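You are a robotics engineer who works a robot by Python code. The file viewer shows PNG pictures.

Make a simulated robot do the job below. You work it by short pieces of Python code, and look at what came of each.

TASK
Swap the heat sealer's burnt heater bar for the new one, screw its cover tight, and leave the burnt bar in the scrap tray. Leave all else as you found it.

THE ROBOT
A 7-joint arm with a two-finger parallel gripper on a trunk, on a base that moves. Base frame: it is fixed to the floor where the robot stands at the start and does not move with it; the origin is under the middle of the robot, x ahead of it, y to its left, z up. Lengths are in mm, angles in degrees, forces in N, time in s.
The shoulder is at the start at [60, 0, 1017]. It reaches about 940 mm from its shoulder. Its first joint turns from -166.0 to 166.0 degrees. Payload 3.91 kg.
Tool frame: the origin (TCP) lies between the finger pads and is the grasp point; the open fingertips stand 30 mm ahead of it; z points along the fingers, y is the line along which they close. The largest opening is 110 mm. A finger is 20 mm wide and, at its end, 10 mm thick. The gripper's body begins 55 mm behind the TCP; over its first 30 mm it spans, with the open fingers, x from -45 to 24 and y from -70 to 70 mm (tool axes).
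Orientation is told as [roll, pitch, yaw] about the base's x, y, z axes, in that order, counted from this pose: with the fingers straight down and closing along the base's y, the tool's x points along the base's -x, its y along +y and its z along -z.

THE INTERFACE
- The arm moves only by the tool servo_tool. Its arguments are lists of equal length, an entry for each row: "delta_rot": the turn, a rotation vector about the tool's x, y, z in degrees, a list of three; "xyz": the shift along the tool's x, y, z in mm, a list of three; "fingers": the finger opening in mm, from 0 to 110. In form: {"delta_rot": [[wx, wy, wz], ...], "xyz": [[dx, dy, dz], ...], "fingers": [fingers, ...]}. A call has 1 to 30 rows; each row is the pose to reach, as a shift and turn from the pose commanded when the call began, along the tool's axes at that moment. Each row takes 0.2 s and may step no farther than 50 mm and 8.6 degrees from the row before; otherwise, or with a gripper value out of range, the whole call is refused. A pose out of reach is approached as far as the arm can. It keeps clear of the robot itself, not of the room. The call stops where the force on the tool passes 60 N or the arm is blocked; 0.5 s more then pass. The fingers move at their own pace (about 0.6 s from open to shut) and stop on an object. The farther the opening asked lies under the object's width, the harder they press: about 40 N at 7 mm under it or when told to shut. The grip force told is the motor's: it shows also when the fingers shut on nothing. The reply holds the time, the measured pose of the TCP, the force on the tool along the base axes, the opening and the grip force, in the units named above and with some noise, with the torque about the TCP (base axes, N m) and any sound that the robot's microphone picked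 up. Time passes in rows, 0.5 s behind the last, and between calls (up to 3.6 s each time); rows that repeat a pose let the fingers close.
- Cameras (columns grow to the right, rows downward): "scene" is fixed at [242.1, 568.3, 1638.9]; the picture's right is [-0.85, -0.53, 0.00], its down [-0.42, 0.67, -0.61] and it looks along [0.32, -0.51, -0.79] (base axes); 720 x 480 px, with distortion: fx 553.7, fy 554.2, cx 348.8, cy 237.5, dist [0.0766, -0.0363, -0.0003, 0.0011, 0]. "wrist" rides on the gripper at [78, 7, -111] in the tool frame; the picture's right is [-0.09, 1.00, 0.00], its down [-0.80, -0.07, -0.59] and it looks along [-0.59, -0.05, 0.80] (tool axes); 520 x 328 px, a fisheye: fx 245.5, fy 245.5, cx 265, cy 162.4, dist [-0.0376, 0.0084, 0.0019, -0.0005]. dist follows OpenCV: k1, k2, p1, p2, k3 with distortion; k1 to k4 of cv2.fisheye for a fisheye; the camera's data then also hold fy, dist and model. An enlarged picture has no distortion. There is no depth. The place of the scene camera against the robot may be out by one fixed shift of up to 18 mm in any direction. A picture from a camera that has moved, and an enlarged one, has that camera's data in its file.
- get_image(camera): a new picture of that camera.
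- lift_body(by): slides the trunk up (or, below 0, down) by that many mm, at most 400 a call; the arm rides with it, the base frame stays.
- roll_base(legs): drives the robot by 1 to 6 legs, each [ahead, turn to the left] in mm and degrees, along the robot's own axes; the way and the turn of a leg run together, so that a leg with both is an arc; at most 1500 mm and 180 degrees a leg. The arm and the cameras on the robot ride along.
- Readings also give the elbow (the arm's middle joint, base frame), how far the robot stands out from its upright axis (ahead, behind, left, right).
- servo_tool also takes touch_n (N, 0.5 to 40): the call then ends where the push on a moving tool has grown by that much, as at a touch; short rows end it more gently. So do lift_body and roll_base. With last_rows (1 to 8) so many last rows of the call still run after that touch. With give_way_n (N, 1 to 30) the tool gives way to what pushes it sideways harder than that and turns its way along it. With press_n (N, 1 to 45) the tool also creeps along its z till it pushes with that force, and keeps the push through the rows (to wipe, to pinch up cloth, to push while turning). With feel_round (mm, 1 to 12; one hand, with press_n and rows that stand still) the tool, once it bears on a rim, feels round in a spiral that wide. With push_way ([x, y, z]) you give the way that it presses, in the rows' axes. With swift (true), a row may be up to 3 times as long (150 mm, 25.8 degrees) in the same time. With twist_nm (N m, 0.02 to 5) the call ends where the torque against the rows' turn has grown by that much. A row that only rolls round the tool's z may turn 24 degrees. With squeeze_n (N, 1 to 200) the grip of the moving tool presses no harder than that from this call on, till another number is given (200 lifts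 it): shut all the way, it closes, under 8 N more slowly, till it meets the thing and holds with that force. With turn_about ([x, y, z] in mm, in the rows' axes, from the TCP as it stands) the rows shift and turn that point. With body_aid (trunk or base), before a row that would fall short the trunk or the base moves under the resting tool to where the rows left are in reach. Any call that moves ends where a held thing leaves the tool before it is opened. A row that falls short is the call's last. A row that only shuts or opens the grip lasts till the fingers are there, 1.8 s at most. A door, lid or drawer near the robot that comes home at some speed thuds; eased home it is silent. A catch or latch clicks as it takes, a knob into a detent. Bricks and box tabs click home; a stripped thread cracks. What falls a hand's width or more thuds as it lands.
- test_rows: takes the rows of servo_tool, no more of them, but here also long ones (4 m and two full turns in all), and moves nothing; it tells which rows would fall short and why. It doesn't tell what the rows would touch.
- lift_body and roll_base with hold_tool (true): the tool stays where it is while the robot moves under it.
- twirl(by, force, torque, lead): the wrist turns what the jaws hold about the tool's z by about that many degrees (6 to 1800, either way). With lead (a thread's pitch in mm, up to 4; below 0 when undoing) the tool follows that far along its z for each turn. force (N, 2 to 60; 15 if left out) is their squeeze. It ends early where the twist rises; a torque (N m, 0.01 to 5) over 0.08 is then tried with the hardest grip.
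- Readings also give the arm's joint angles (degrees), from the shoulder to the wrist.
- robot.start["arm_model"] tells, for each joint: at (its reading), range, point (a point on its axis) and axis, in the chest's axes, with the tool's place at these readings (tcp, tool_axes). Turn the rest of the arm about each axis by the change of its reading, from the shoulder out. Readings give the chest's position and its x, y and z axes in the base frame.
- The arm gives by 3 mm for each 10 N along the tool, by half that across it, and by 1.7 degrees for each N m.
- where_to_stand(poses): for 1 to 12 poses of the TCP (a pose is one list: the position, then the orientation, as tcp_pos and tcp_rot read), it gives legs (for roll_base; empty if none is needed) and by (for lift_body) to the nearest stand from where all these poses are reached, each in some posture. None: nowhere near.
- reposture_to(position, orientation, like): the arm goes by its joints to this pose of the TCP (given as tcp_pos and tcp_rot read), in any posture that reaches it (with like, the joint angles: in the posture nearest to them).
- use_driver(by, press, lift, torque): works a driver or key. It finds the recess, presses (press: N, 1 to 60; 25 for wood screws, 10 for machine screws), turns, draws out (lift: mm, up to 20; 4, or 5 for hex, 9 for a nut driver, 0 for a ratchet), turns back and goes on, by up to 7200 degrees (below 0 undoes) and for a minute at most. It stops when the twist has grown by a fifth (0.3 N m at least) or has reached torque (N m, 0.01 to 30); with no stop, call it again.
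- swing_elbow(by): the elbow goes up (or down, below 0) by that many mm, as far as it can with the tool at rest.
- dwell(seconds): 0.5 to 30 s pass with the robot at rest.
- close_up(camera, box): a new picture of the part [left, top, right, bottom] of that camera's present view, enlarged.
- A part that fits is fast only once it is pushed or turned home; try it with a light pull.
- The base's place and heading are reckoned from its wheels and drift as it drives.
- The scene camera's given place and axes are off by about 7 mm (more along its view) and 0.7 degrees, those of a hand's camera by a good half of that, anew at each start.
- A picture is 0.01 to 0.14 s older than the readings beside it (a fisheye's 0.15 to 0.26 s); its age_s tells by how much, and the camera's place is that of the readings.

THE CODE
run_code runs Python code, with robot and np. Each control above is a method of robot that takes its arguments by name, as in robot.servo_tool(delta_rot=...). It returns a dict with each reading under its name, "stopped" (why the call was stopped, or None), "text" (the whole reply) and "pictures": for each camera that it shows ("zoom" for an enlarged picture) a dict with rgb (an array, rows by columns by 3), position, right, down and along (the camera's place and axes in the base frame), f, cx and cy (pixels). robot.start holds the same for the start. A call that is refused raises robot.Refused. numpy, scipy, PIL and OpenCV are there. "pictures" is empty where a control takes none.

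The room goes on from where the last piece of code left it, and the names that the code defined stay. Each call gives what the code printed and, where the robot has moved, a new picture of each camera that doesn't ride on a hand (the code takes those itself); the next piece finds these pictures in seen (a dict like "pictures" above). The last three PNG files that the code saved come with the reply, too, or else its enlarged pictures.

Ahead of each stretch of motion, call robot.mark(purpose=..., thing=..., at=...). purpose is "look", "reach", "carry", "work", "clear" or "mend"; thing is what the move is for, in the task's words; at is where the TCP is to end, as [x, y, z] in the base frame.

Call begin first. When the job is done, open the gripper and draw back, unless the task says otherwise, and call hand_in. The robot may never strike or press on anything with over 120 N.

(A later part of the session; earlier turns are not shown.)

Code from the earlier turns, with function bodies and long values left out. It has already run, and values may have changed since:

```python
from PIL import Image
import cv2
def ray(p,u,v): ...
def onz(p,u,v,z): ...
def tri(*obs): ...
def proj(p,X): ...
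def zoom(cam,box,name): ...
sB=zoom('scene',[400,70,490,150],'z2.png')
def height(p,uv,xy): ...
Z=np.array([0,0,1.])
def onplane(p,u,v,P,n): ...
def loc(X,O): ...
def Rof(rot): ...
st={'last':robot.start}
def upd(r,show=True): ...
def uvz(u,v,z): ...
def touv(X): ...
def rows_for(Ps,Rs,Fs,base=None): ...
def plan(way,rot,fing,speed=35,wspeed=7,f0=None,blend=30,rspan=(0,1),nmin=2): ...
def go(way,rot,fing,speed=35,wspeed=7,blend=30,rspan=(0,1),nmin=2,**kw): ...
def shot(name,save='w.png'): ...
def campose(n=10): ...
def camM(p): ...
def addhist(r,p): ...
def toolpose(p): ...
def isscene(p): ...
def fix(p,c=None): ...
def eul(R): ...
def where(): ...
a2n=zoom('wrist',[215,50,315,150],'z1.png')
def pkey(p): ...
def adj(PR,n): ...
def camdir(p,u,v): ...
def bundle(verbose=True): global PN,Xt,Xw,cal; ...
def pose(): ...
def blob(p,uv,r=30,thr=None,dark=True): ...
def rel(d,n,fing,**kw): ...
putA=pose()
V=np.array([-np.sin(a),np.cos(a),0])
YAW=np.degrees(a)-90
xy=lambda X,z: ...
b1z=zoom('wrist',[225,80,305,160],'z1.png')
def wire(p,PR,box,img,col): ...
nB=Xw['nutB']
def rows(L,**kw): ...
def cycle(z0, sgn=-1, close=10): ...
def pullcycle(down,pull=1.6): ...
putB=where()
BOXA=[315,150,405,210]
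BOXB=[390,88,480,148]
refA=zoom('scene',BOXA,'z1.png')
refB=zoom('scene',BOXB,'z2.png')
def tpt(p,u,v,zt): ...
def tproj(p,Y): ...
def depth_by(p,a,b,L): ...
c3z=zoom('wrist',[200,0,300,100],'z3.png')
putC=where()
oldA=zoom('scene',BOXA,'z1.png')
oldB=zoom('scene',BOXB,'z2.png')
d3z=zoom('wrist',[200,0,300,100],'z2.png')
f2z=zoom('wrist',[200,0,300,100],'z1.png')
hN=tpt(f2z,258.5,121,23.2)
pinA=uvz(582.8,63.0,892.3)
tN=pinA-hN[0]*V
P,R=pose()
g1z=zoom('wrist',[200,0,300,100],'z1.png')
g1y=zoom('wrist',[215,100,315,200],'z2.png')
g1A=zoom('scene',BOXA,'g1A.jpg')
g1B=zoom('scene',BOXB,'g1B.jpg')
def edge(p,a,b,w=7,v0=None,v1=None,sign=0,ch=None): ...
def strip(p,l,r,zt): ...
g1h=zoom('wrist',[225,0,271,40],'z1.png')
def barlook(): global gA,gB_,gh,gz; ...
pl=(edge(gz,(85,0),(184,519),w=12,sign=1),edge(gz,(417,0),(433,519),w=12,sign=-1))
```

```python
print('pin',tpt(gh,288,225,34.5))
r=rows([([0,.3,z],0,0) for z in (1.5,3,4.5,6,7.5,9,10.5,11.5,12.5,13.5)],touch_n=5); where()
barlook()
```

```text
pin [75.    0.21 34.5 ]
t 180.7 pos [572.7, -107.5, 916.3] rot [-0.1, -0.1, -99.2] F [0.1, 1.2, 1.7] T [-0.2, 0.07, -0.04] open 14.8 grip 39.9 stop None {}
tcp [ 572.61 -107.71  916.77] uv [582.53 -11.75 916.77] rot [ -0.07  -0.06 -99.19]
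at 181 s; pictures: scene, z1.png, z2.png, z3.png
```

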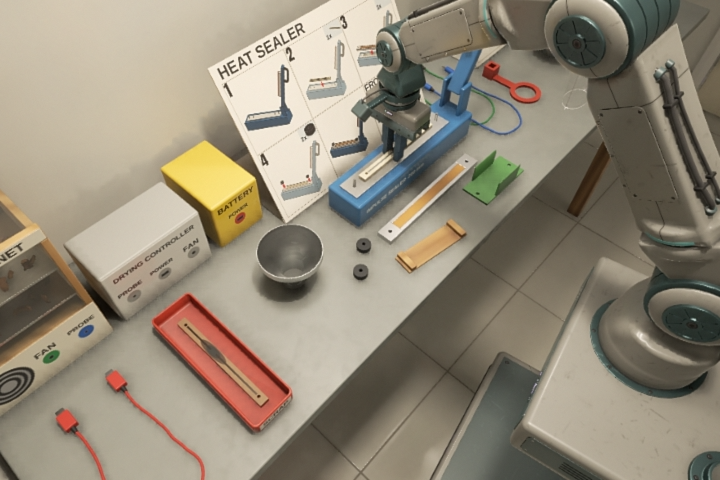

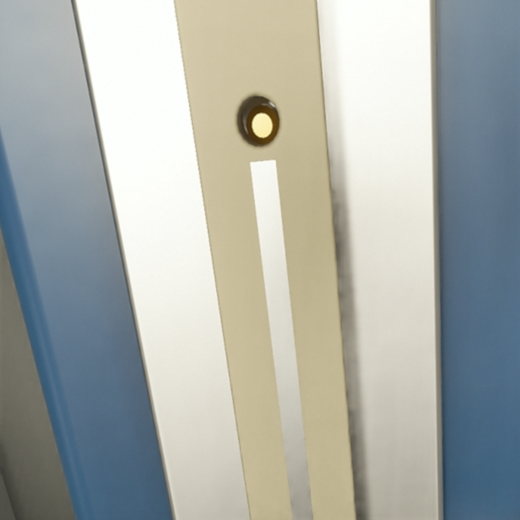

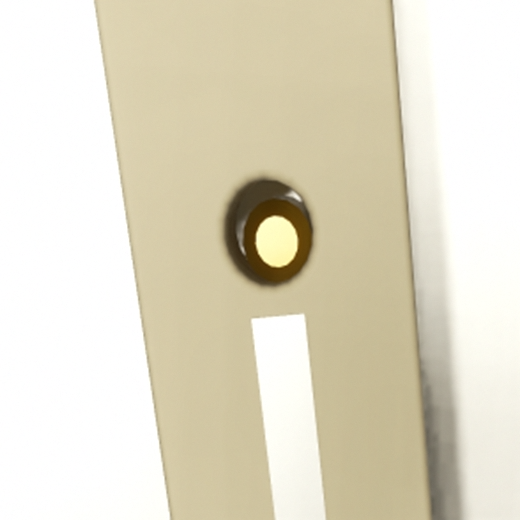

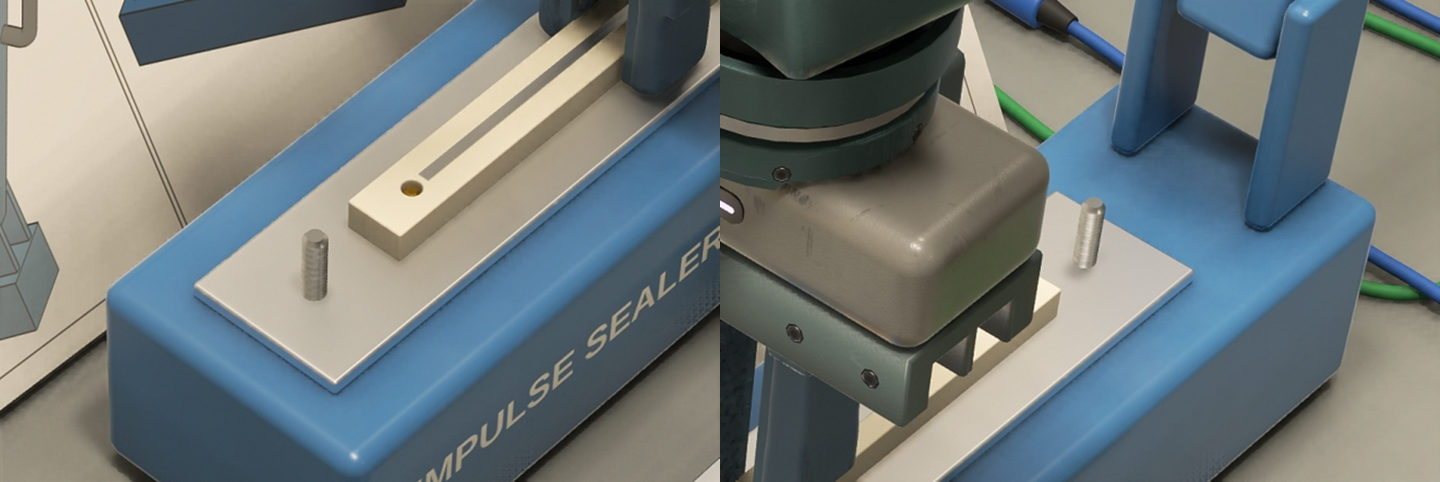

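```python
P,R=pose()
robot.mark(purpose='work',thing='new heater bar',at=list(P))
r=rows([([0,0,1],0,0),([0,0,2],0,0)]); P,R=where()
robot.mark(purpose='clear',thing='new heater bar',at=list(P))
r=rows([([0,0,-1.5],0,41)])
gC2=xy(putC[0],0)
robot.mark(purpose='reach',thing='cover',at=list(putC[0]))
P,R=pose()
go([xy(P,955),xy(gC2,955),xy(gC2,872)],[0,0,YAW+.2],41,speed=30,blend=30)
where(); shot('h1',None)
h1z=zoom('wrist',[200,0,300,100],'z1.png')
h1p=zoom('wrist',[410,50,500,140],'z2.png')
h1s=zoom('scene',[325,90,475,200],'z3.png')
```

```text
t 181.2 pos [572.6, -107.5, 916.1] rot [0.0, -0.1, -99.2] F [-1.2, -0.6, 7.0] T [-0.07, 0.02, -0.01] open 14.8 grip 40.1 stop None {}
tcp [ 572.5  -107.66  916.59] uv [582.42 -11.73 916.59] rot [  0.02  -0.08 -99.17]
t 182.0 pos [574.6, -108.4, 915.9] rot [0.0, 0.0, -99.2] F [3.6, -2.2, 5.5] T [0.01, 0.01, -0.02] open 40.2 grip 0.2 stop None {}
t 184.1 pos [490.0, -62.2, 871.3] rot [-0.1, 0.0, -99.2] F [0.6, -0.4, -0.2] T [0.03, 0.01, 0.01] open 40.9 grip 0.0 stop None {}
tcp [489.87 -61.49 871.58] uv [493.3   20.18 871.58] rot [ -0.01  -0.06 -99.15]
at 184 s; pictures: scene, z1.png, z2.png, z3.png
```

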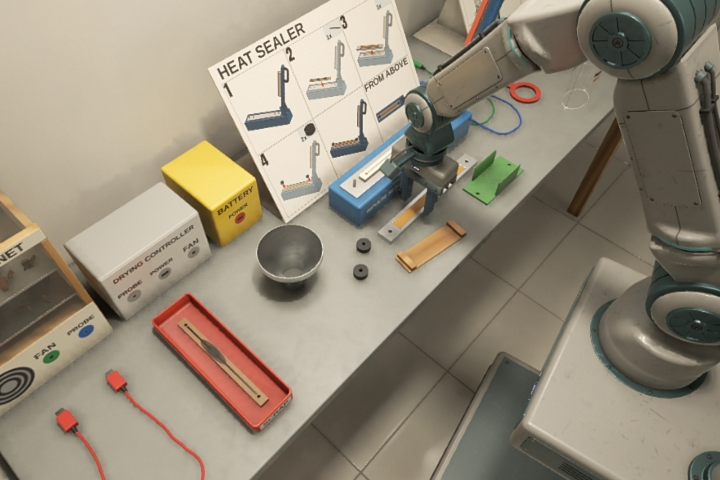

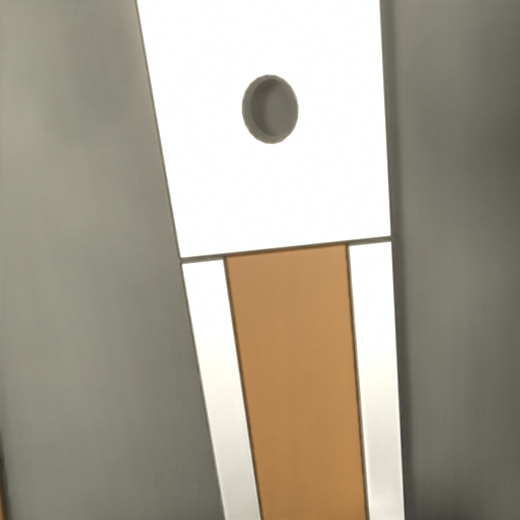

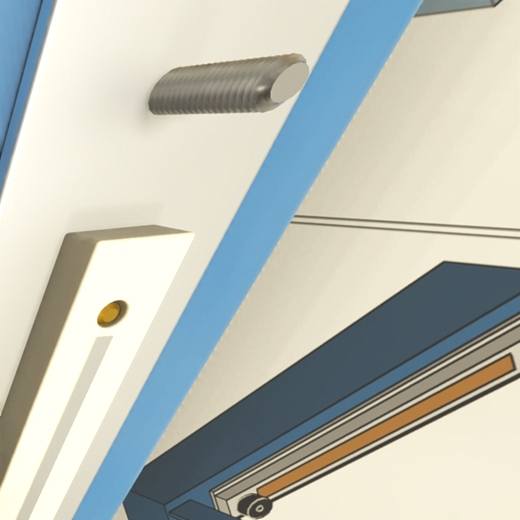

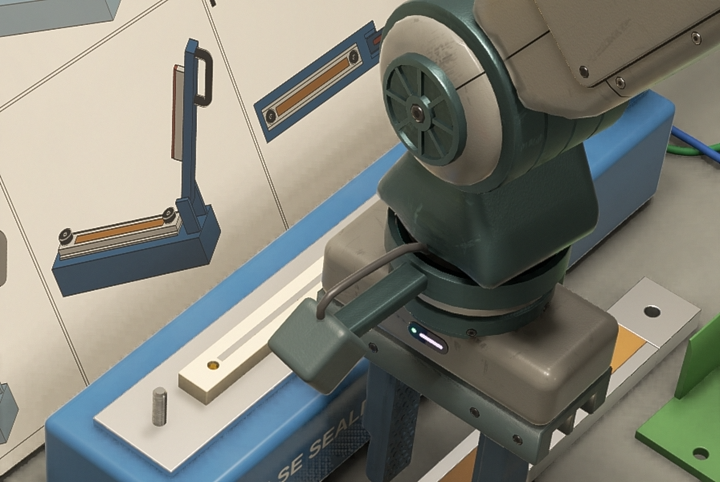

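```python
zt=depth_by(h1z,(180,260),(392,238.5),31.33); h=tpt(h1z,270,109,zt); print(zt,h)
print(strip(h1z,edge(h1z,(135,0),(225,519),sign=1),edge(h1z,(380,0),(404,519),sign=-1),zt))
d=np.array([h[0]-75.8,0,zt-20.8])
r=rows([(d*k,0,41) for k in (.2,.55,.85,1)]); where()
r=rows([([0,0,0],0,10)]*3); gripC2=where()
h2z=zoom('wrist',[200,0,300,100],'z1.png')
uv,_=blob(h2z,(255,112),55); hC=tpt(h2z,*uv,20.8); print(uv,hC)
assert abs(r['opening']-31.4)<1.5
tC=uvz(583.0,96.6-hC[0],0)
robot.mark(purpose='carry',thing='cover',at=list(xy(tC,918)))
P,R=pose()
go([xy(P,962),xy(tC,962),xy(tC,944)],[0,0,YAW+.1],10,speed=28,blend=25)
where()
def covlook():
    global gz,gh,gA,gB_,gy
    gy=zoom('wrist',[215,100,315,200],'gy.jpg'); barlook()
covlook()
```

```text
42.334076526676114 [75.73  0.24 42.33]
{'w': np.float64(31.01), 'y55': np.float64(0.32), 'ang': np.float64(-0.328), 'div': np.float64(0.145)}
t 185.2 pos [490.2, -61.8, 850.1] rot [0.0, 0.0, -99.2] F [2.1, -0.2, 2.2] T [0.02, 0.03, 0.01] open 40.7 grip 0.1 stop None {}
tcp [489.67 -62.03 851.15] uv [493.19  19.62 851.15] rot [  0.06  -0.12 -99.2 ]
t 186.1 pos [490.1, -61.6, 850.0] rot [-0.1, 0.2, -99.3] F [1.3, -1.0, 4.3] T [-0.01, -0.04, 0.02] open 31.4 grip 40.5 stop None {}
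tcp [489.92 -61.98 850.47] uv [493.43  19.7  850.47] rot [ -0.05   0.16 -99.2 ]
[249.94 121.3 ] [75.11 -1.12 20.8 ]
t 188.6 pos [579.0, -76.9, 941.0] rot [0.0, 0.0, -99.7] F [0.2, -0.1, -1.9] T [0.05, -0.01, 0.01] open 31.4 grip 40.0 stop None {}
tcp [579.18 -76.35 942.15] uv [583.84  20.26 942.15] rot [  0.02   0.   -99.72]
at 189 s; pictures: scene, z1.png, z2.png, z3.png
```

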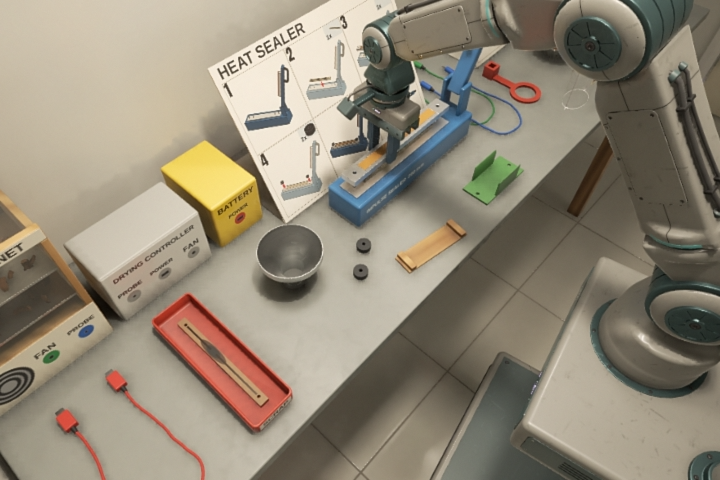

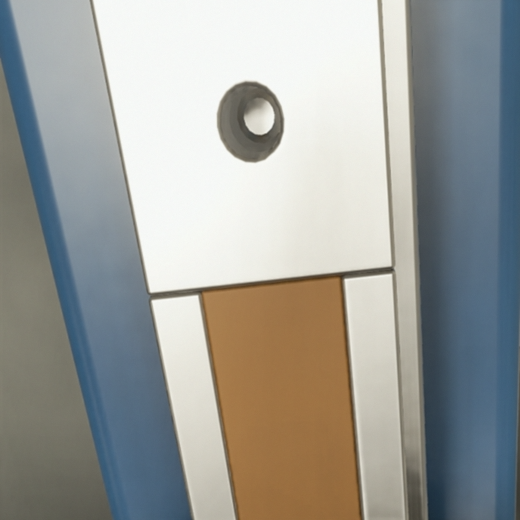

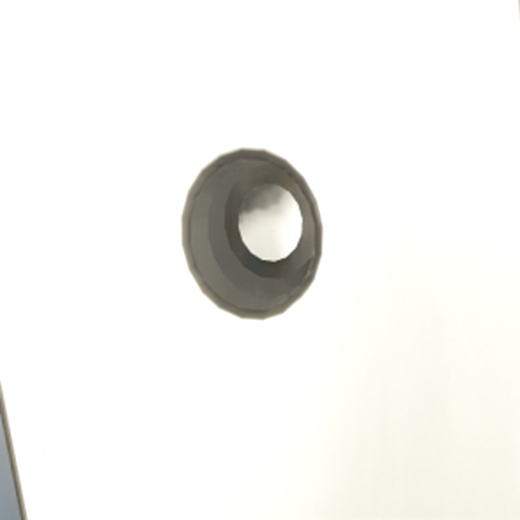

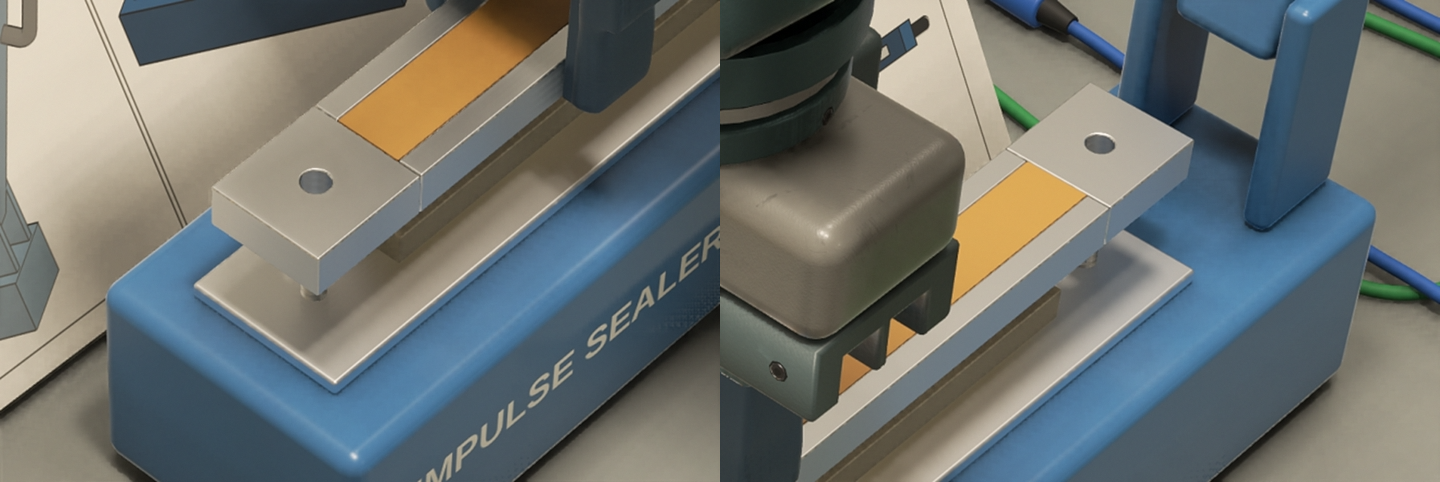

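```python
def covoff(stud,hole,uA,uB,zs):
    s=tpt(gh,*stud,zs); h=tpt(gh,*hole,20.2); print('stud-hole (tool x,y)',(s-h)[:2])
    rA=touv(onz(fix(refA),315,256,897)); rB=touv(onz(fix(refB),371,224.5,897))
    rA2=touv(onz(fix(refA),316.5,334,897)); rB2=touv(onz(fix(refB),460.5,222,897))
    for z in np.arange(-3,3.1,1)+904.3+zs-20.2:
        print(round(z,1),'A',(touv(onz(fix(gA),*uA[0],z))-rA)[:2],(touv(onz(fix(gA),*uA[1],z))-rA2)[:2],'B',(touv(onz(fix(gB_),*uB[0],z))-rB)[:2],(touv(onz(fix(gB_),*uB[1],z))-rB2)[:2])
covoff((270.5,222),(253,234),[(316,181),(319,259)],[(380,143),(472.5,140)],37.8)
def line(p,e,zt):
    A,B=tpt(p,*e[0],zt),tpt(p,*e[1],zt); k=(A[1]-B[1])/(A[0]-B[0]); return round(float(B[1]+k*(55-B[0])),2),round(float(np.degrees(k)),3)
print('plate right',line(gz,edge(gz,(409,0),(428,519),w=4,v1=300,sign=-1),58),'cover tape',strip(gz,edge(gz,(201,294),(235,519),w=4,sign=-1),edge(gz,(343,279),(360,519),w=4,sign=1),20.2))
print('ref plate right',line(c3z,edge(c3z,(427,0),(439,519),w=5,v1=300,sign=-1),33.7),'cover tape',strip(c3z,edge(c3z,(202,284),(237,519),w=4,sign=-1),edge(c3z,(343,269),(360,519),w=4,sign=1),20.7))
```

```text
stud-hole (tool x,y) [ 0.1  -0.07]
918.9 A [ 1.63 -1.72] [ 1.44 -1.99] B [ 3.19 -3.11] [ 2.99 -3.56]
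919.9 A [ 1.   -1.02] [ 0.83 -1.3 ] B [ 2.56 -2.07] [ 2.38 -2.5 ]
920.9 A [ 0.37 -0.31] [ 0.22 -0.62] B [ 1.93 -1.03] [ 1.77 -1.44]
921.9 A [-0.26  0.4 ] [-0.38  0.06] B [1.29 0.01] [ 1.16 -0.37]
922.9 A [-0.89  1.1 ] [-0.99  0.74] B [0.66 1.06] [0.55 0.69]
923.9 A [-1.52  1.81] [-1.6   1.43] B [0.03 2.1 ] [-0.06  1.76]
924.9 A [-2.15  2.51] [-2.21  2.11] B [-0.6   3.14] [-0.67  2.82]
plate right (20.46, -1.783) cover tape {'w': np.float64(18.87), 'y55': np.float64(-0.93), 'ang': np.float64(-0.849), 'div': np.float64(-0.347)}
ref plate right (21.28, -0.359) cover tape {'w': np.float64(18.74), 'y55': np.float64(-0.6), 'ang': np.float64(-0.58), 'div': np.float64(-0.363)}
at 189 s; pictures: none, as the robot has not moved
```

```python
L=[([0,-.4,1],.3,10)]+[([0,-.4,z],.3,10) for z in (2.5,4,5.5,7,9,12,15,18,21,23,24.5,26,27)]
r=rows(L,touch_n=6); where(); covlook()
```

```text
t 191.5 pos [577.1, -76.1, 916.8] rot [0.0, -0.3, -99.8] F [0.1, 0.1, 2.5] T [0.08, 0.04, -0.01] open 31.4 grip 39.8 stop None {}
tcp [577.51 -75.67 916.43] uv [582.08  20.66 916.43] rot [  0.01  -0.29 -99.73]
at 192 s; pictures: scene, z1.png, z2.png, z3.png
```

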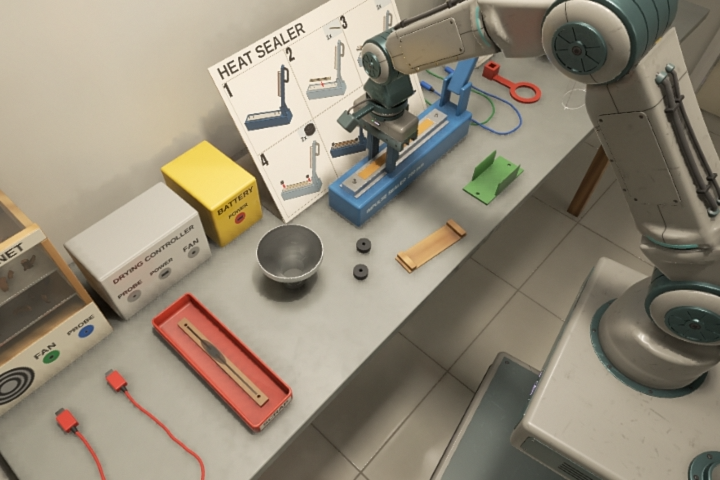

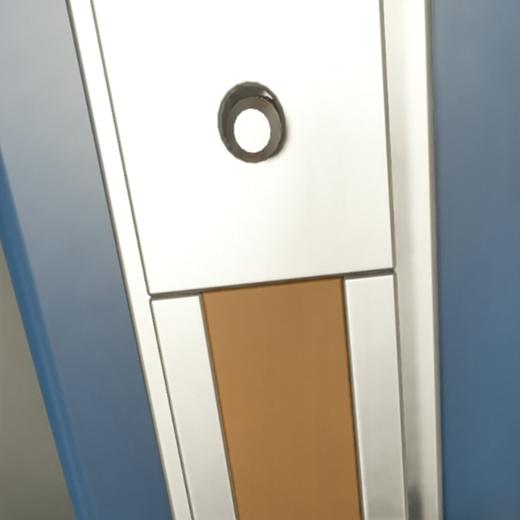

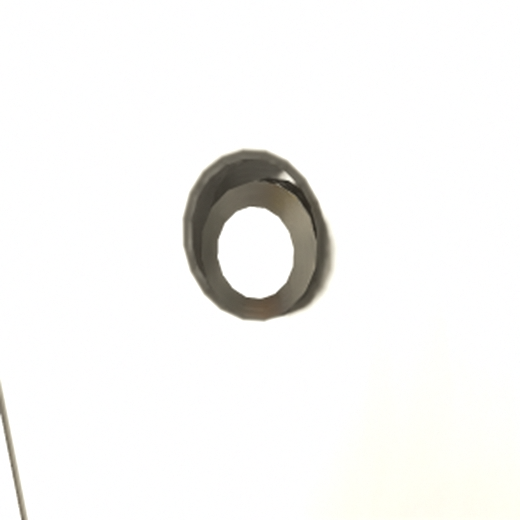

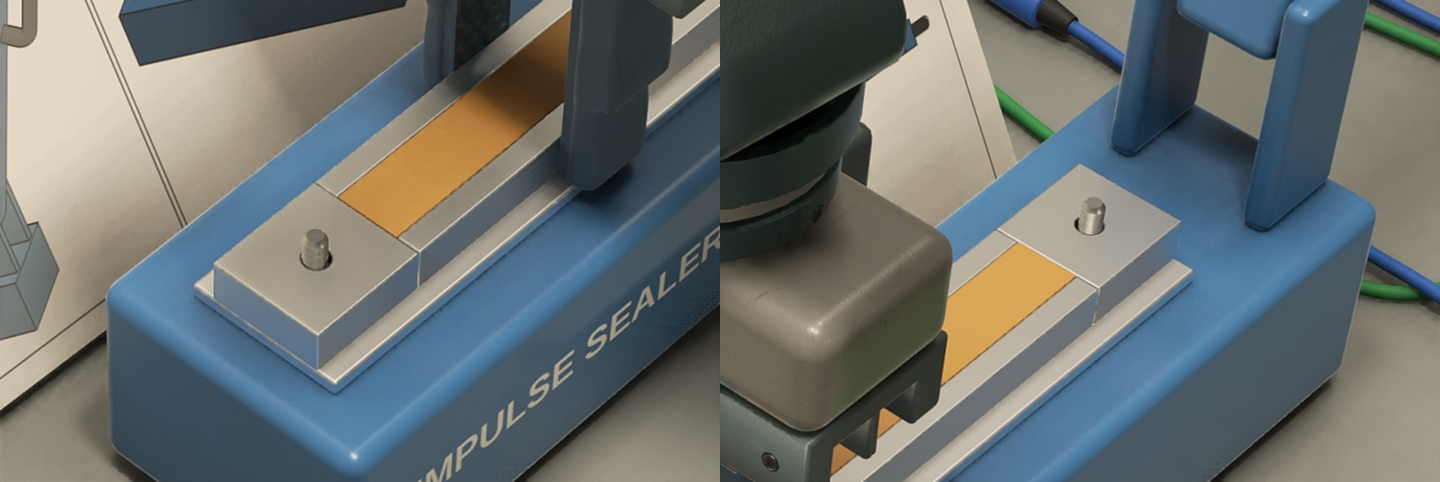

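```python
sn=zoom('scene',[315,228,405,288],'z2.png')
P,R=pose()
robot.mark(purpose='clear',thing='cover',at=list(P))
r=rows([([0,0,-.5],0,42)])
robot.mark(purpose='reach',thing='rear thumb nut of the cover',at=list(xy(putB[0],853)))
go([xy(P,962),xy(putB[0],955),xy(putB[0],875)],[0,0,YAW],42,speed=35,blend=35)
where()
i1z=zoom('wrist',[215,65,315,165],'z1.png')
```

```text
t 192.5 pos [578.7, -76.1, 917.1] rot [0.1, -0.2, -99.8] F [2.9, -2.3, 0.3] T [0.02, 0.02, 0.04] open 43.8 grip 6.5 stop None {}
t 193.7 pos [565.8, -47.2, 959.3] rot [0.0, -0.2, -99.8] F [0.3, -0.2, 0.1] T [0.0, 0.0, 0.0] open 42.2 grip 0.0 stop stopped in row 4: the held thing left the tool; the commanded pose is now the measured one {}
tcp [565.87 -47.26 959.36] uv [565.92  46.75 959.36] rot [  0.03  -0.26 -99.74]
at 194 s; pictures: scene, z2.png, z1.png
```

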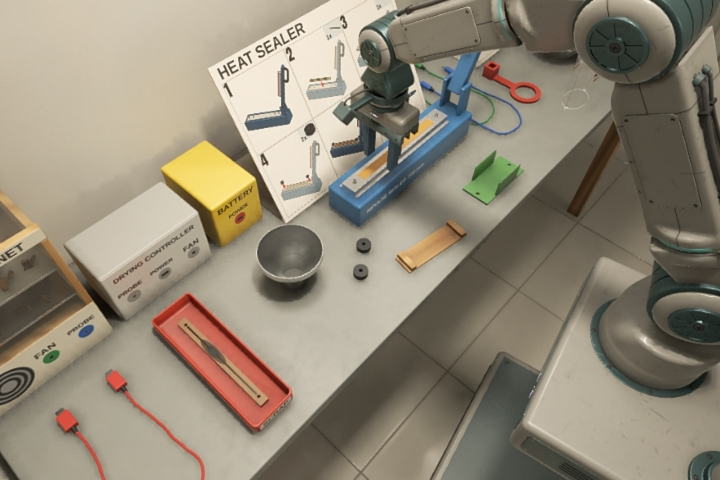

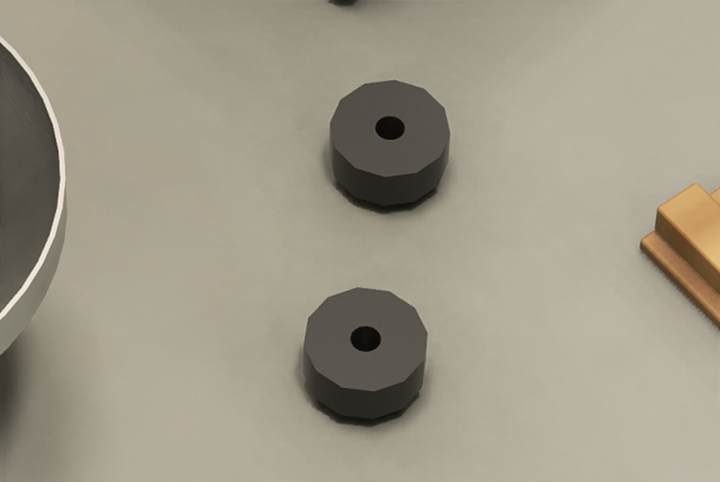

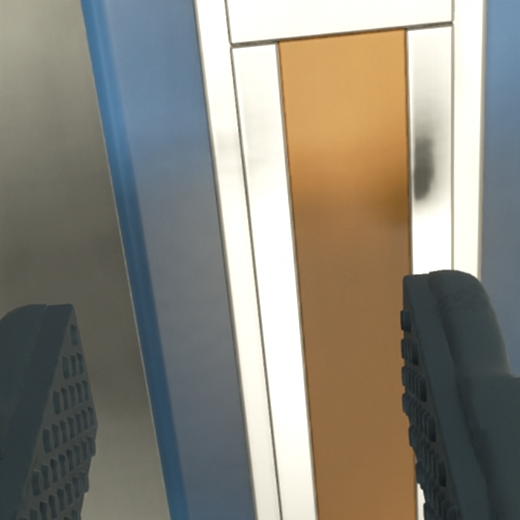

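```python
jA=zoom('scene',BOXA,'g1A.jpg'); jB=zoom('scene',BOXB,'g1B.jpg')
Image.fromarray(np.vstack([np.hstack([jA['rgb'],jB['rgb']]),np.hstack([refA['rgb'],refB['rgb']])])).save('z3.png')
for nm,uv in (('A',(390,127.5)),('B',(365.5,338.5))): print(nm,onz(fix(sn),*uv,835.5))
print(putA[0],putB[0])
```

```text
A [525.64  66.83 835.5 ]
B [499.76 117.44 835.5 ]
[526.06  64.69 852.93] [500.28 116.12 850.34]
at 194 s; pictures: z3.png
```

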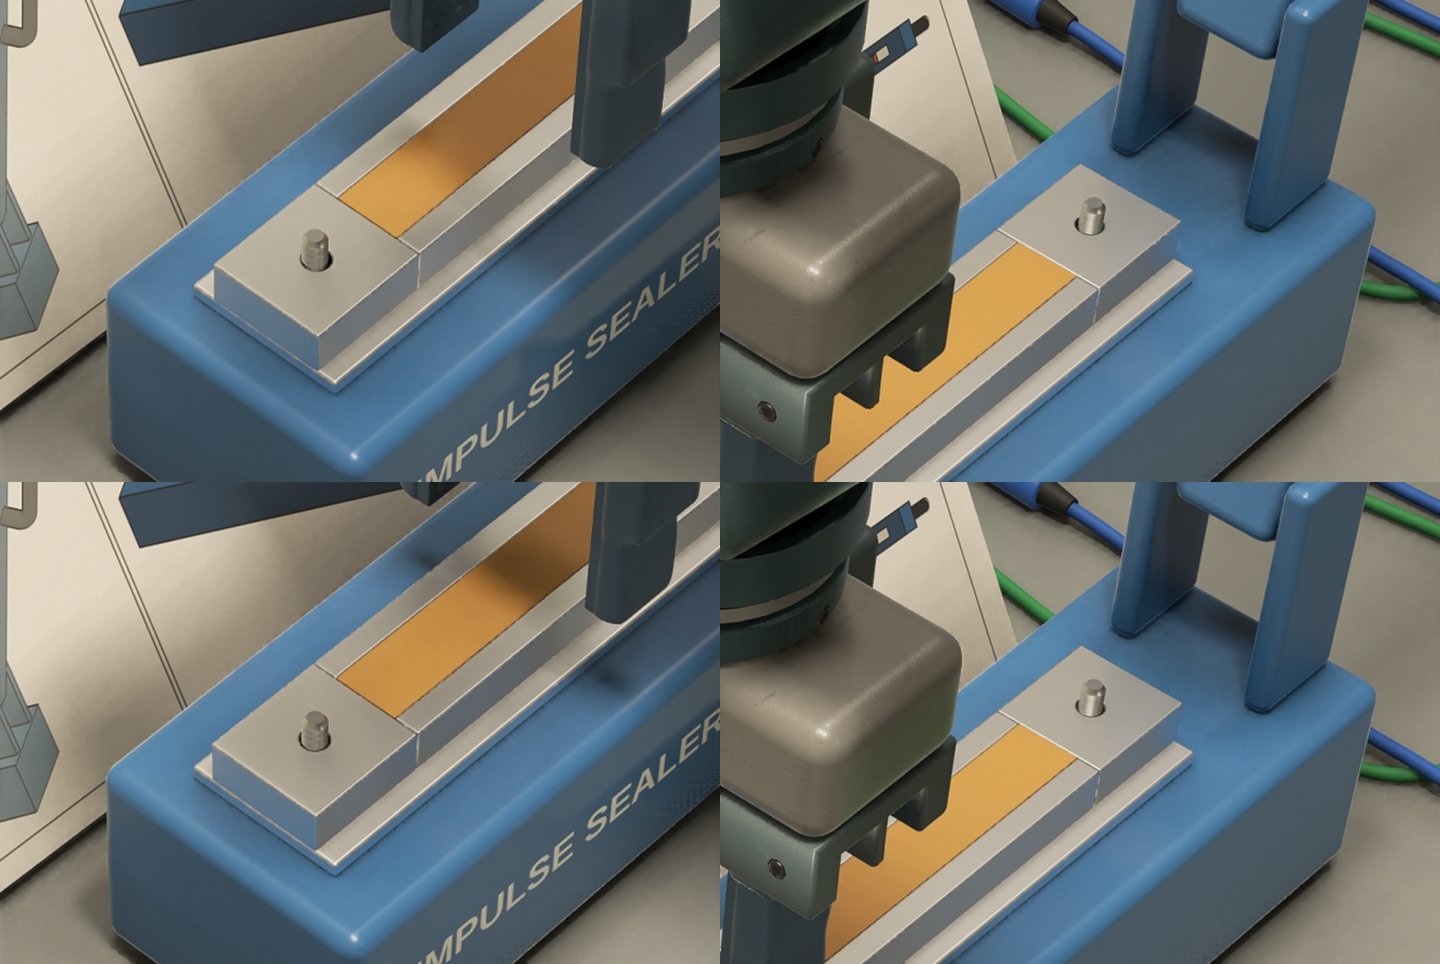

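```python
robot.mark(purpose='reach',thing='rear thumb nut of the cover',at=list(xy(putB[0],853)))
go([xy(putB[0],950),xy(putB[0],872)],[0,0,YAW],40,speed=35,blend=45)
where()
i1z=zoom('wrist',[215,75,315,175],'z1.png')
print(proj(fix(i1z),xy(putB[0],835)))
```

```text
t 195.9 pos [500.8, 116.2, 872.0] rot [0.0, -0.3, -99.8] F [0.0, 0.4, -1.2] T [0.02, 0.0, 0.0] open 39.3 grip 0.1 stop None {}
tcp [501.01 116.25 872.08] uv [474.96 197.32 872.08] rot [ -0.02  -0.28 -99.72]
[[238.79 278.7 ]]
at 196 s; pictures: scene, z1.png
```

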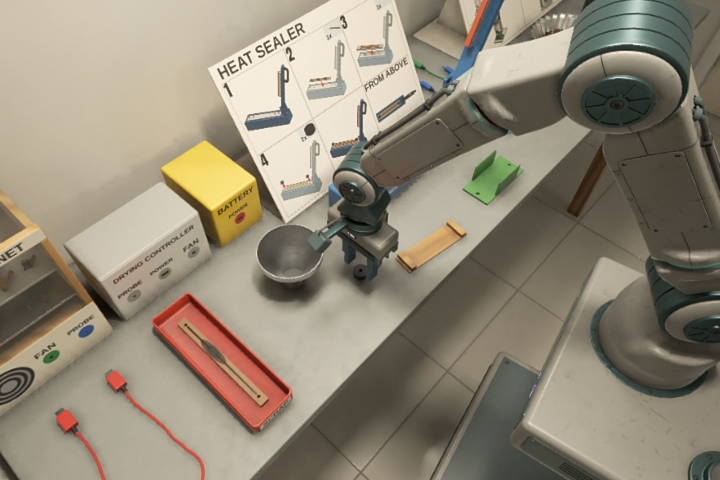

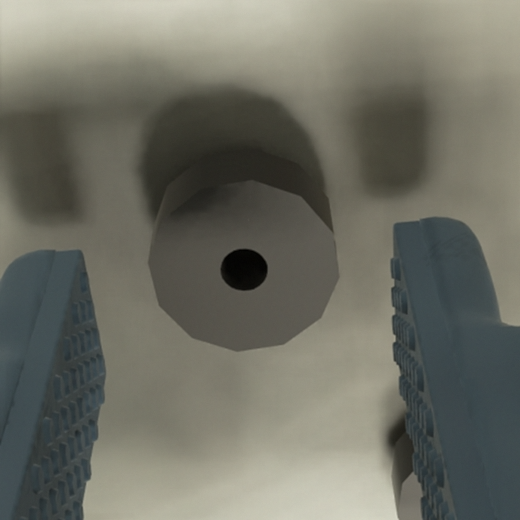

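```python
print('dia',np.linalg.norm(tpt(b1z,146,289,47.9)-tpt(b1z,374,268,47.9)),np.linalg.norm(tpt(a2n,141,371,47.6)-tpt(a2n,315,356,47.6)),np.linalg.norm(tpt(i1z,148,263,37)-tpt(i1z,340,273,37)))
h=tpt(i1z,244,269.5,37); print(h)
P,R=pose()
go([P+R@np.array([h[0],h[1],18.5])],[0,0,YAW],40,speed=9)
where()
i2z=zoom('wrist',[215,75,315,175],'z1.png')
r=rows([([0,0,0],0,10)]*3); where()
i3z=zoom('wrist',[215,75,315,175],'z2.png')
i3s=zoom('scene',[315,228,405,288],'z3.png')
```

```text
dia 26.71853683429621 26.6565812397596 26.57706293156749
[ 1.27  0.01 37.  ]
t 197.0 pos [499.9, 115.9, 852.0] rot [0.2, 0.4, -99.4] F [-0.8, 0.9, 0.4] T [-0.02, -0.01, -0.05] open 39.3 grip 0.2 stop None {}
tcp [500.16 115.85 852.82] uv [474.19 196.78 852.82] rot [  0.12   0.33 -99.27]
t 198.0 pos [500.0, 116.0, 852.0] rot [0.1, 0.4, -99.4] F [0.9, 0.1, 1.2] T [-0.03, 0.04, 0.0] open 25.6 grip 40.3 stop None {}
tcp [500.2  115.88 852.78] uv [474.22 196.82 852.78] rot [  0.07   0.32 -99.27]
at 198 s; pictures: scene, z1.png, z2.png, z3.png
```

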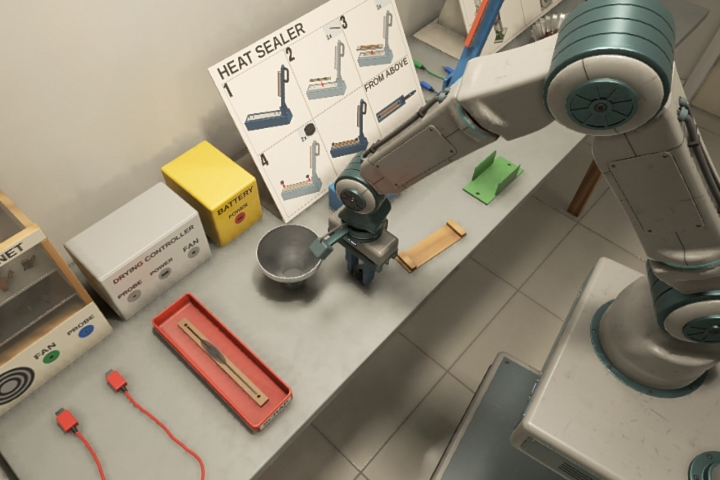

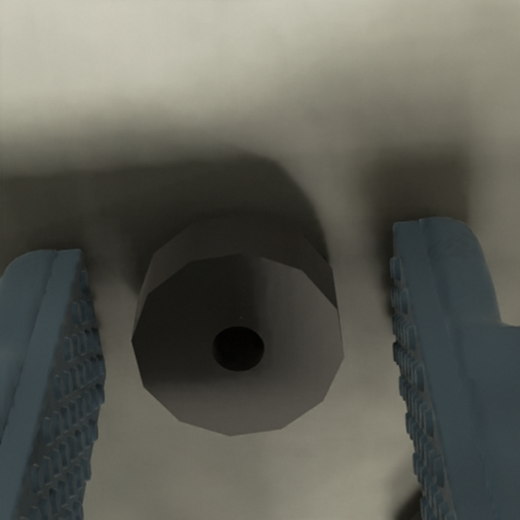

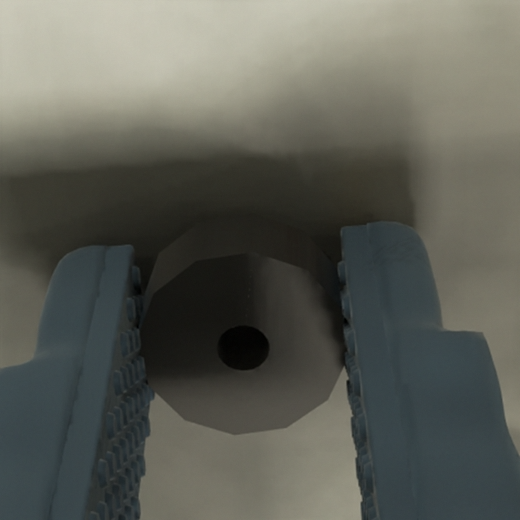

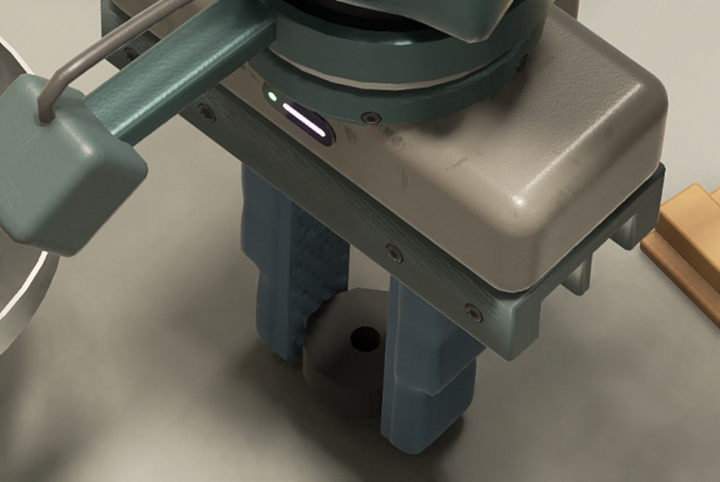

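```python
print(tpt(i3z,243.5,348,17.8))
robot.mark(purpose='carry',thing='rear thumb nut of the cover',at=list(xy(nB,934)))
P,R=pose()
go([xy(P,960),xy(nB+30*V,966),xy(nB,962),xy(nB,942)],[0,0,YAW+45],10,speed=35,blend=35,rspan=(0.15,0.8))
where(); print(st['last']['joint angles'])
def nutlook(box):
    global kz,ks,kw
    kz=zoom('wrist',[215,75,315,175],'z1.png'); ks=zoom('scene',box,'z2.png')
nutlook(BOXB)
print(proj(fix(kz),[Xw['covB3'],Xw['covB4']]),proj(fix(ks),[nB+Z*k for k in (10,11,12,13)]))
```

```text
[ 0.25 -0.02 17.8 ]
t 202.1 pos [553.3, -238.5, 942.2] rot [-0.2, 0.1, -54.4] F [0.1, -0.6, 0.0] T [0.03, 0.02, 0.02] open 25.6 grip 39.9 stop None {}
tcp [ 553.35 -237.97  942.6 ] uv [ 585.04 -143.41  942.6 ] rot [ -0.17   0.09 -54.44]
[16.9, 33.5, -12.5, 91.9, 8.3, 55.7, 22.4]
[[221.18  90.03]
 [390.25 228.1 ]] [[383.91 144.  ]
 [384.45 140.76]
 [384.99 137.51]
 [385.54 134.26]]
at 202 s; pictures: scene, z1.png, z2.png
```

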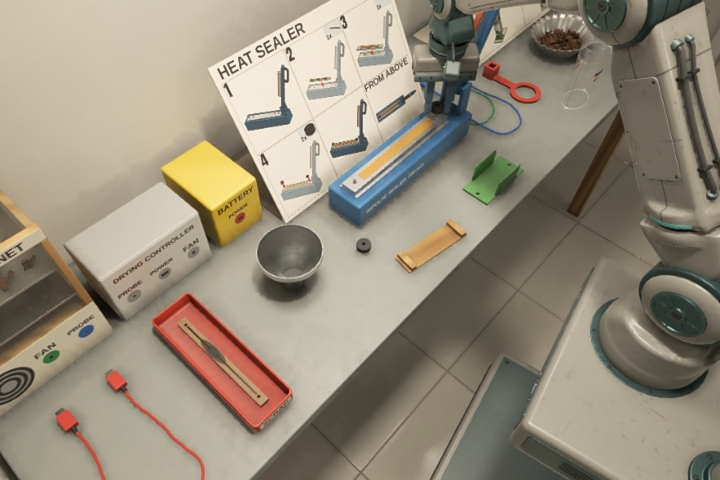

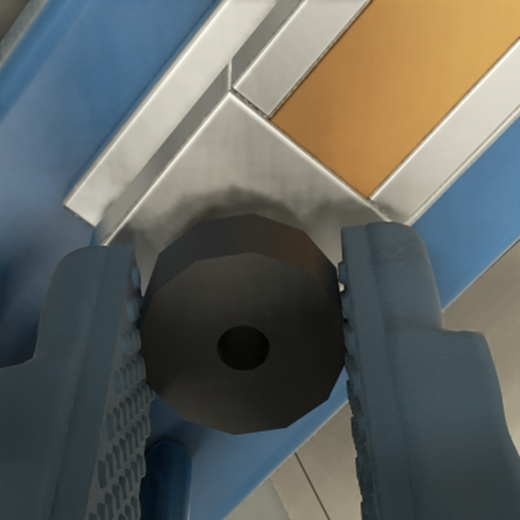

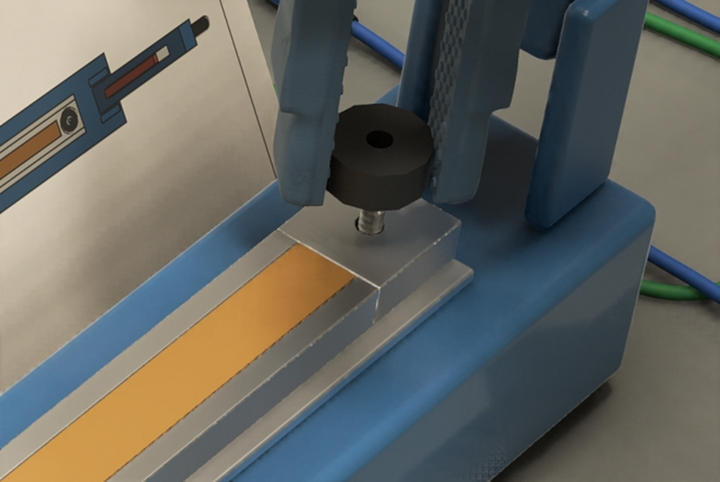

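```python
P,R=pose()
ref=onz(fix(sB),313.7,239.9,912)
for z in (923.8,924.8,925.8):
    d=ref-onz(fix(ks),380,138.5,z); print('scene',z,(R.T@d)[:2])
o1=tpt(kz,243,354,16.3)-tpt(kz,58,251,16.3+27.5); o2=tpt(kz,243,352,16.5)-tpt(kz,61,246,16.5+30.5)
print(o1,o2)
for z in (57,58,59): print('wrist',z,(tpt(kz,64,205,z)+(o1+o2)/2-tpt(kz,243.5,348,17.8))[:2])
```

```text
scene 923.8 [ 0.1  -1.03]
scene 924.8 [-1.08 -1.31]
scene 925.8 [-2.27 -1.6 ]
[ -2.78  26.55 -27.5 ] [ -1.81  26.7  -30.5 ]
wrist 57 [ 1.65 -0.61]
wrist 58 [ 1.21 -0.82]
wrist 59 [ 0.77 -1.03]
at 202 s; pictures: none, as the robot has not moved
```

```python
def crop(p,uv,r=20,k=8):
    im=p['rgb']; M=np.array([[k,0,-(uv[0]-r)*k],[0,k,-(uv[1]-r)*k]],float)
    o=cv2.warpAffine(im,M,(2*r*k,2*r*k),flags=cv2.INTER_CUBIC); o=(255*(o/255.)**.6).astype(np.uint8)
    cv2.drawMarker(o,(r*k,r*k),(255,0,0),cv2.MARKER_CROSS,24,1); return o
pairs={'nut':((243.5,348),(380,138.5)),'c3':((230,92),(379,288)),'c1':((103,245),(460.5,222)),'pl':((64,205),(473,271)),'t':((369,200),(297,241))}
Image.fromarray(np.vstack([np.hstack([crop(kz,v[0]) for v in pairs.values()]),np.hstack([crop(ks,v[1]) for v in pairs.values()])])).save('z1.png')
Q={}
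for k,(a_,b_) in pairs.items():
    Q[k],e=tri((fix(kz),*a_),(fix(ks),*b_)); print(k,touv(Q[k]),e)
zc=np.mean([Q[k][2] for k in ('c3','c1','t')])
for nm,uv,z in (('stud top',(373.5,202.5),zc+7.3),('orig hole',(371,224.5),zc)):
    X=onz(fix(refB),*uv,z); print(nm,touv(X),(R.T@(X-Q['nut'])))
X=onz(fix(sB),313.7,239.9,zc+15.1); print('orig nut',touv(X),R.T@(X-Q['nut']))
```

```text
nut [ 584.97 -143.88  923.17] [0.58, 0.58]
c3 [ 568.1  -126.9   896.72] [0.69, 0.69]
c1 [ 566.58 -155.18  900.49] [1.8, 1.8]
pl [ 562.53 -160.98  883.27] [0.69, 0.69]
t [ 592.59 -125.78  897.88] [0.57, 0.57]
stud top [ 582.09 -142.16  905.66] [ 3.22 -0.77 17.51]
orig hole [ 582.06 -142.67  898.36] [ 2.88 -1.12 24.81]
orig nut [ 582.25 -142.53  913.46] [ 2.87 -0.94  9.71]
at 202 s; pictures: z1.png
```

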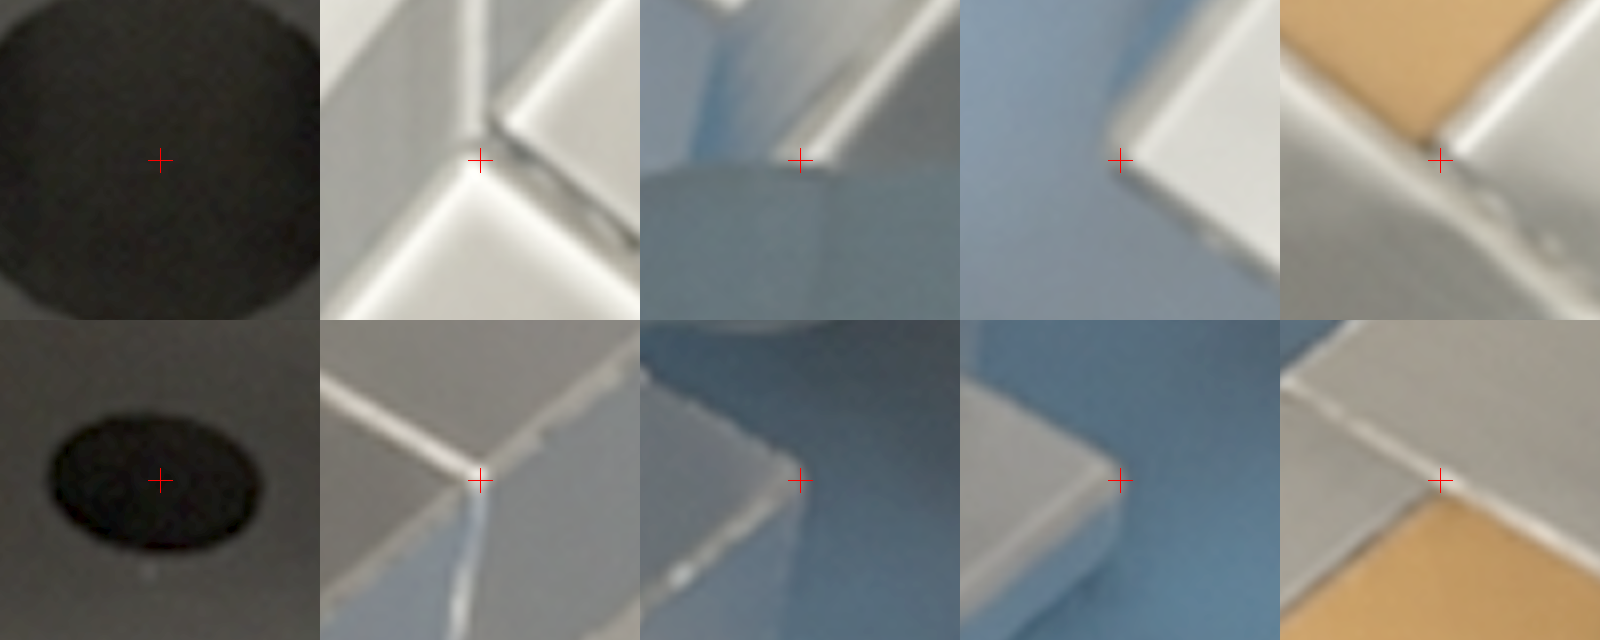

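```python
r=rows([([.45,-.6,1],0,10),([.9,-1.2,2],0,10)]); P,R=where()
nutlook(BOXB)
uv,_=blob(ks,(381,146),20); print(uv)
def track(p0,uv,p1,r=14,s=25):
    u,v=int(round(uv[0])),int(round(uv[1])); t=p0['rgb'][v-r:v+r+1,u-r:u+r+1]; x0,y0=max(u-r-s,0),max(v-r-s,0)
    m=cv2.matchTemplate(p1['rgb'][y0:v+r+s+1,x0:u+r+s+1],t,cv2.TM_CCOEFF_NORMED); _,q,_,(i,j)=cv2.minMaxLoc(m)
    f=lambda a,b,c:0.5*(a-c)/(a-2*b+c)
    return np.array([x0+i+r+f(*m[j,i-1:i+2])+uv[0]-u,y0+j+r+f(*m[j-1:j+2,i])+uv[1]-v]),q
```

```text
t 202.9 pos [549.9, -238.1, 941.4] rot [-0.2, 0.1, -54.4] F [-0.4, -0.2, 0.7] T [0.0, 0.03, 0.0] open 25.6 grip 39.9 stop None {}
tcp [ 550.16 -237.08  942.09] uv [ 581.73 -143.06  942.09] rot [ -0.15   0.06 -54.42]
[384.69 146.03]
at 203 s; pictures: scene, z1.png, z2.png
```

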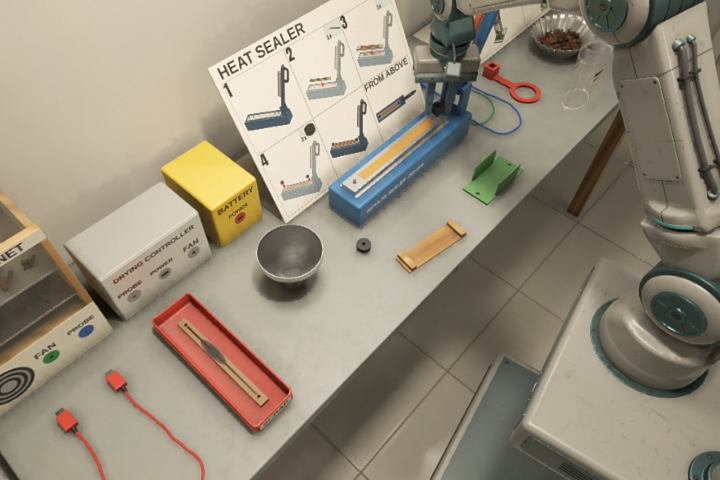

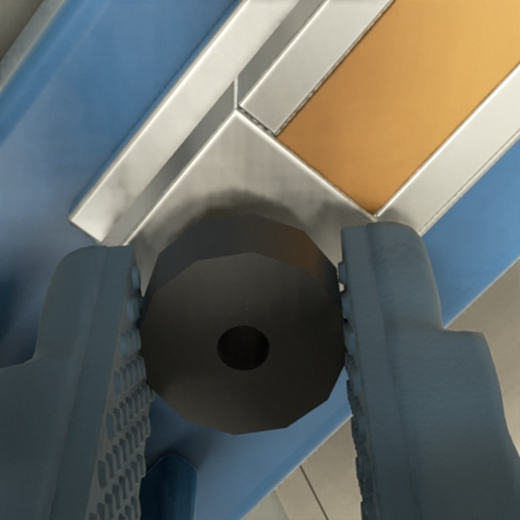

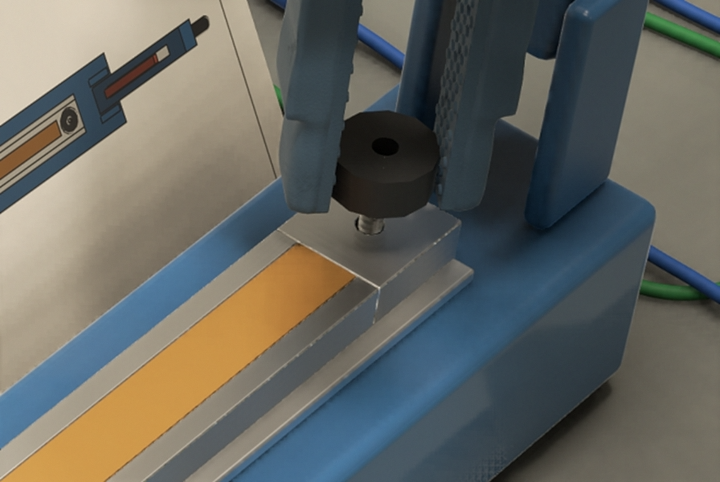

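```python
def nutoff(pairs,refp,refuv,dz):
    P,R=pose(); Q={}
    for k,(a_,b_) in pairs.items():
        Q[k],e=tri((fix(kz),*a_),(fix(ks),*b_)); print(k,touv(Q[k]),e)
    zc=np.mean([Q[k][2]+dz[k] for k in dz])
    X=onz(fix(refp),*refuv,zc+15.1); d=R.T@(X-Q['nut']); print('to seat (tool)',d)
    Image.fromarray(np.vstack([np.hstack([crop(kz,v[0]) for v in pairs.values()]),np.hstack([crop(ks,v[1]) for v in pairs.values()])])).save('z3.png')
    return d
d=nutoff({'nut':((243.5,348),(384.7,146)),'c3':((236,109),(379,288)),'pl':((69,219),(473,271)),'t':((374,215.5),(297,241.5))},sB,(313.7,239.9),{'c3':0,'t':0,'pl':13})
```

```text
nut [ 582.27 -142.95  922.8 ] [0.16, 0.16]
c3 [ 567.46 -126.94  896.94] [0.12, 0.12]
pl [ 561.67 -160.7   884.  ] [0.07, 0.07]
t [ 592.2  -126.11  897.46] [0.07, 0.07]
to seat (tool) [-1.14 -0.05 10.57]
at 203 s; pictures: z3.png
```

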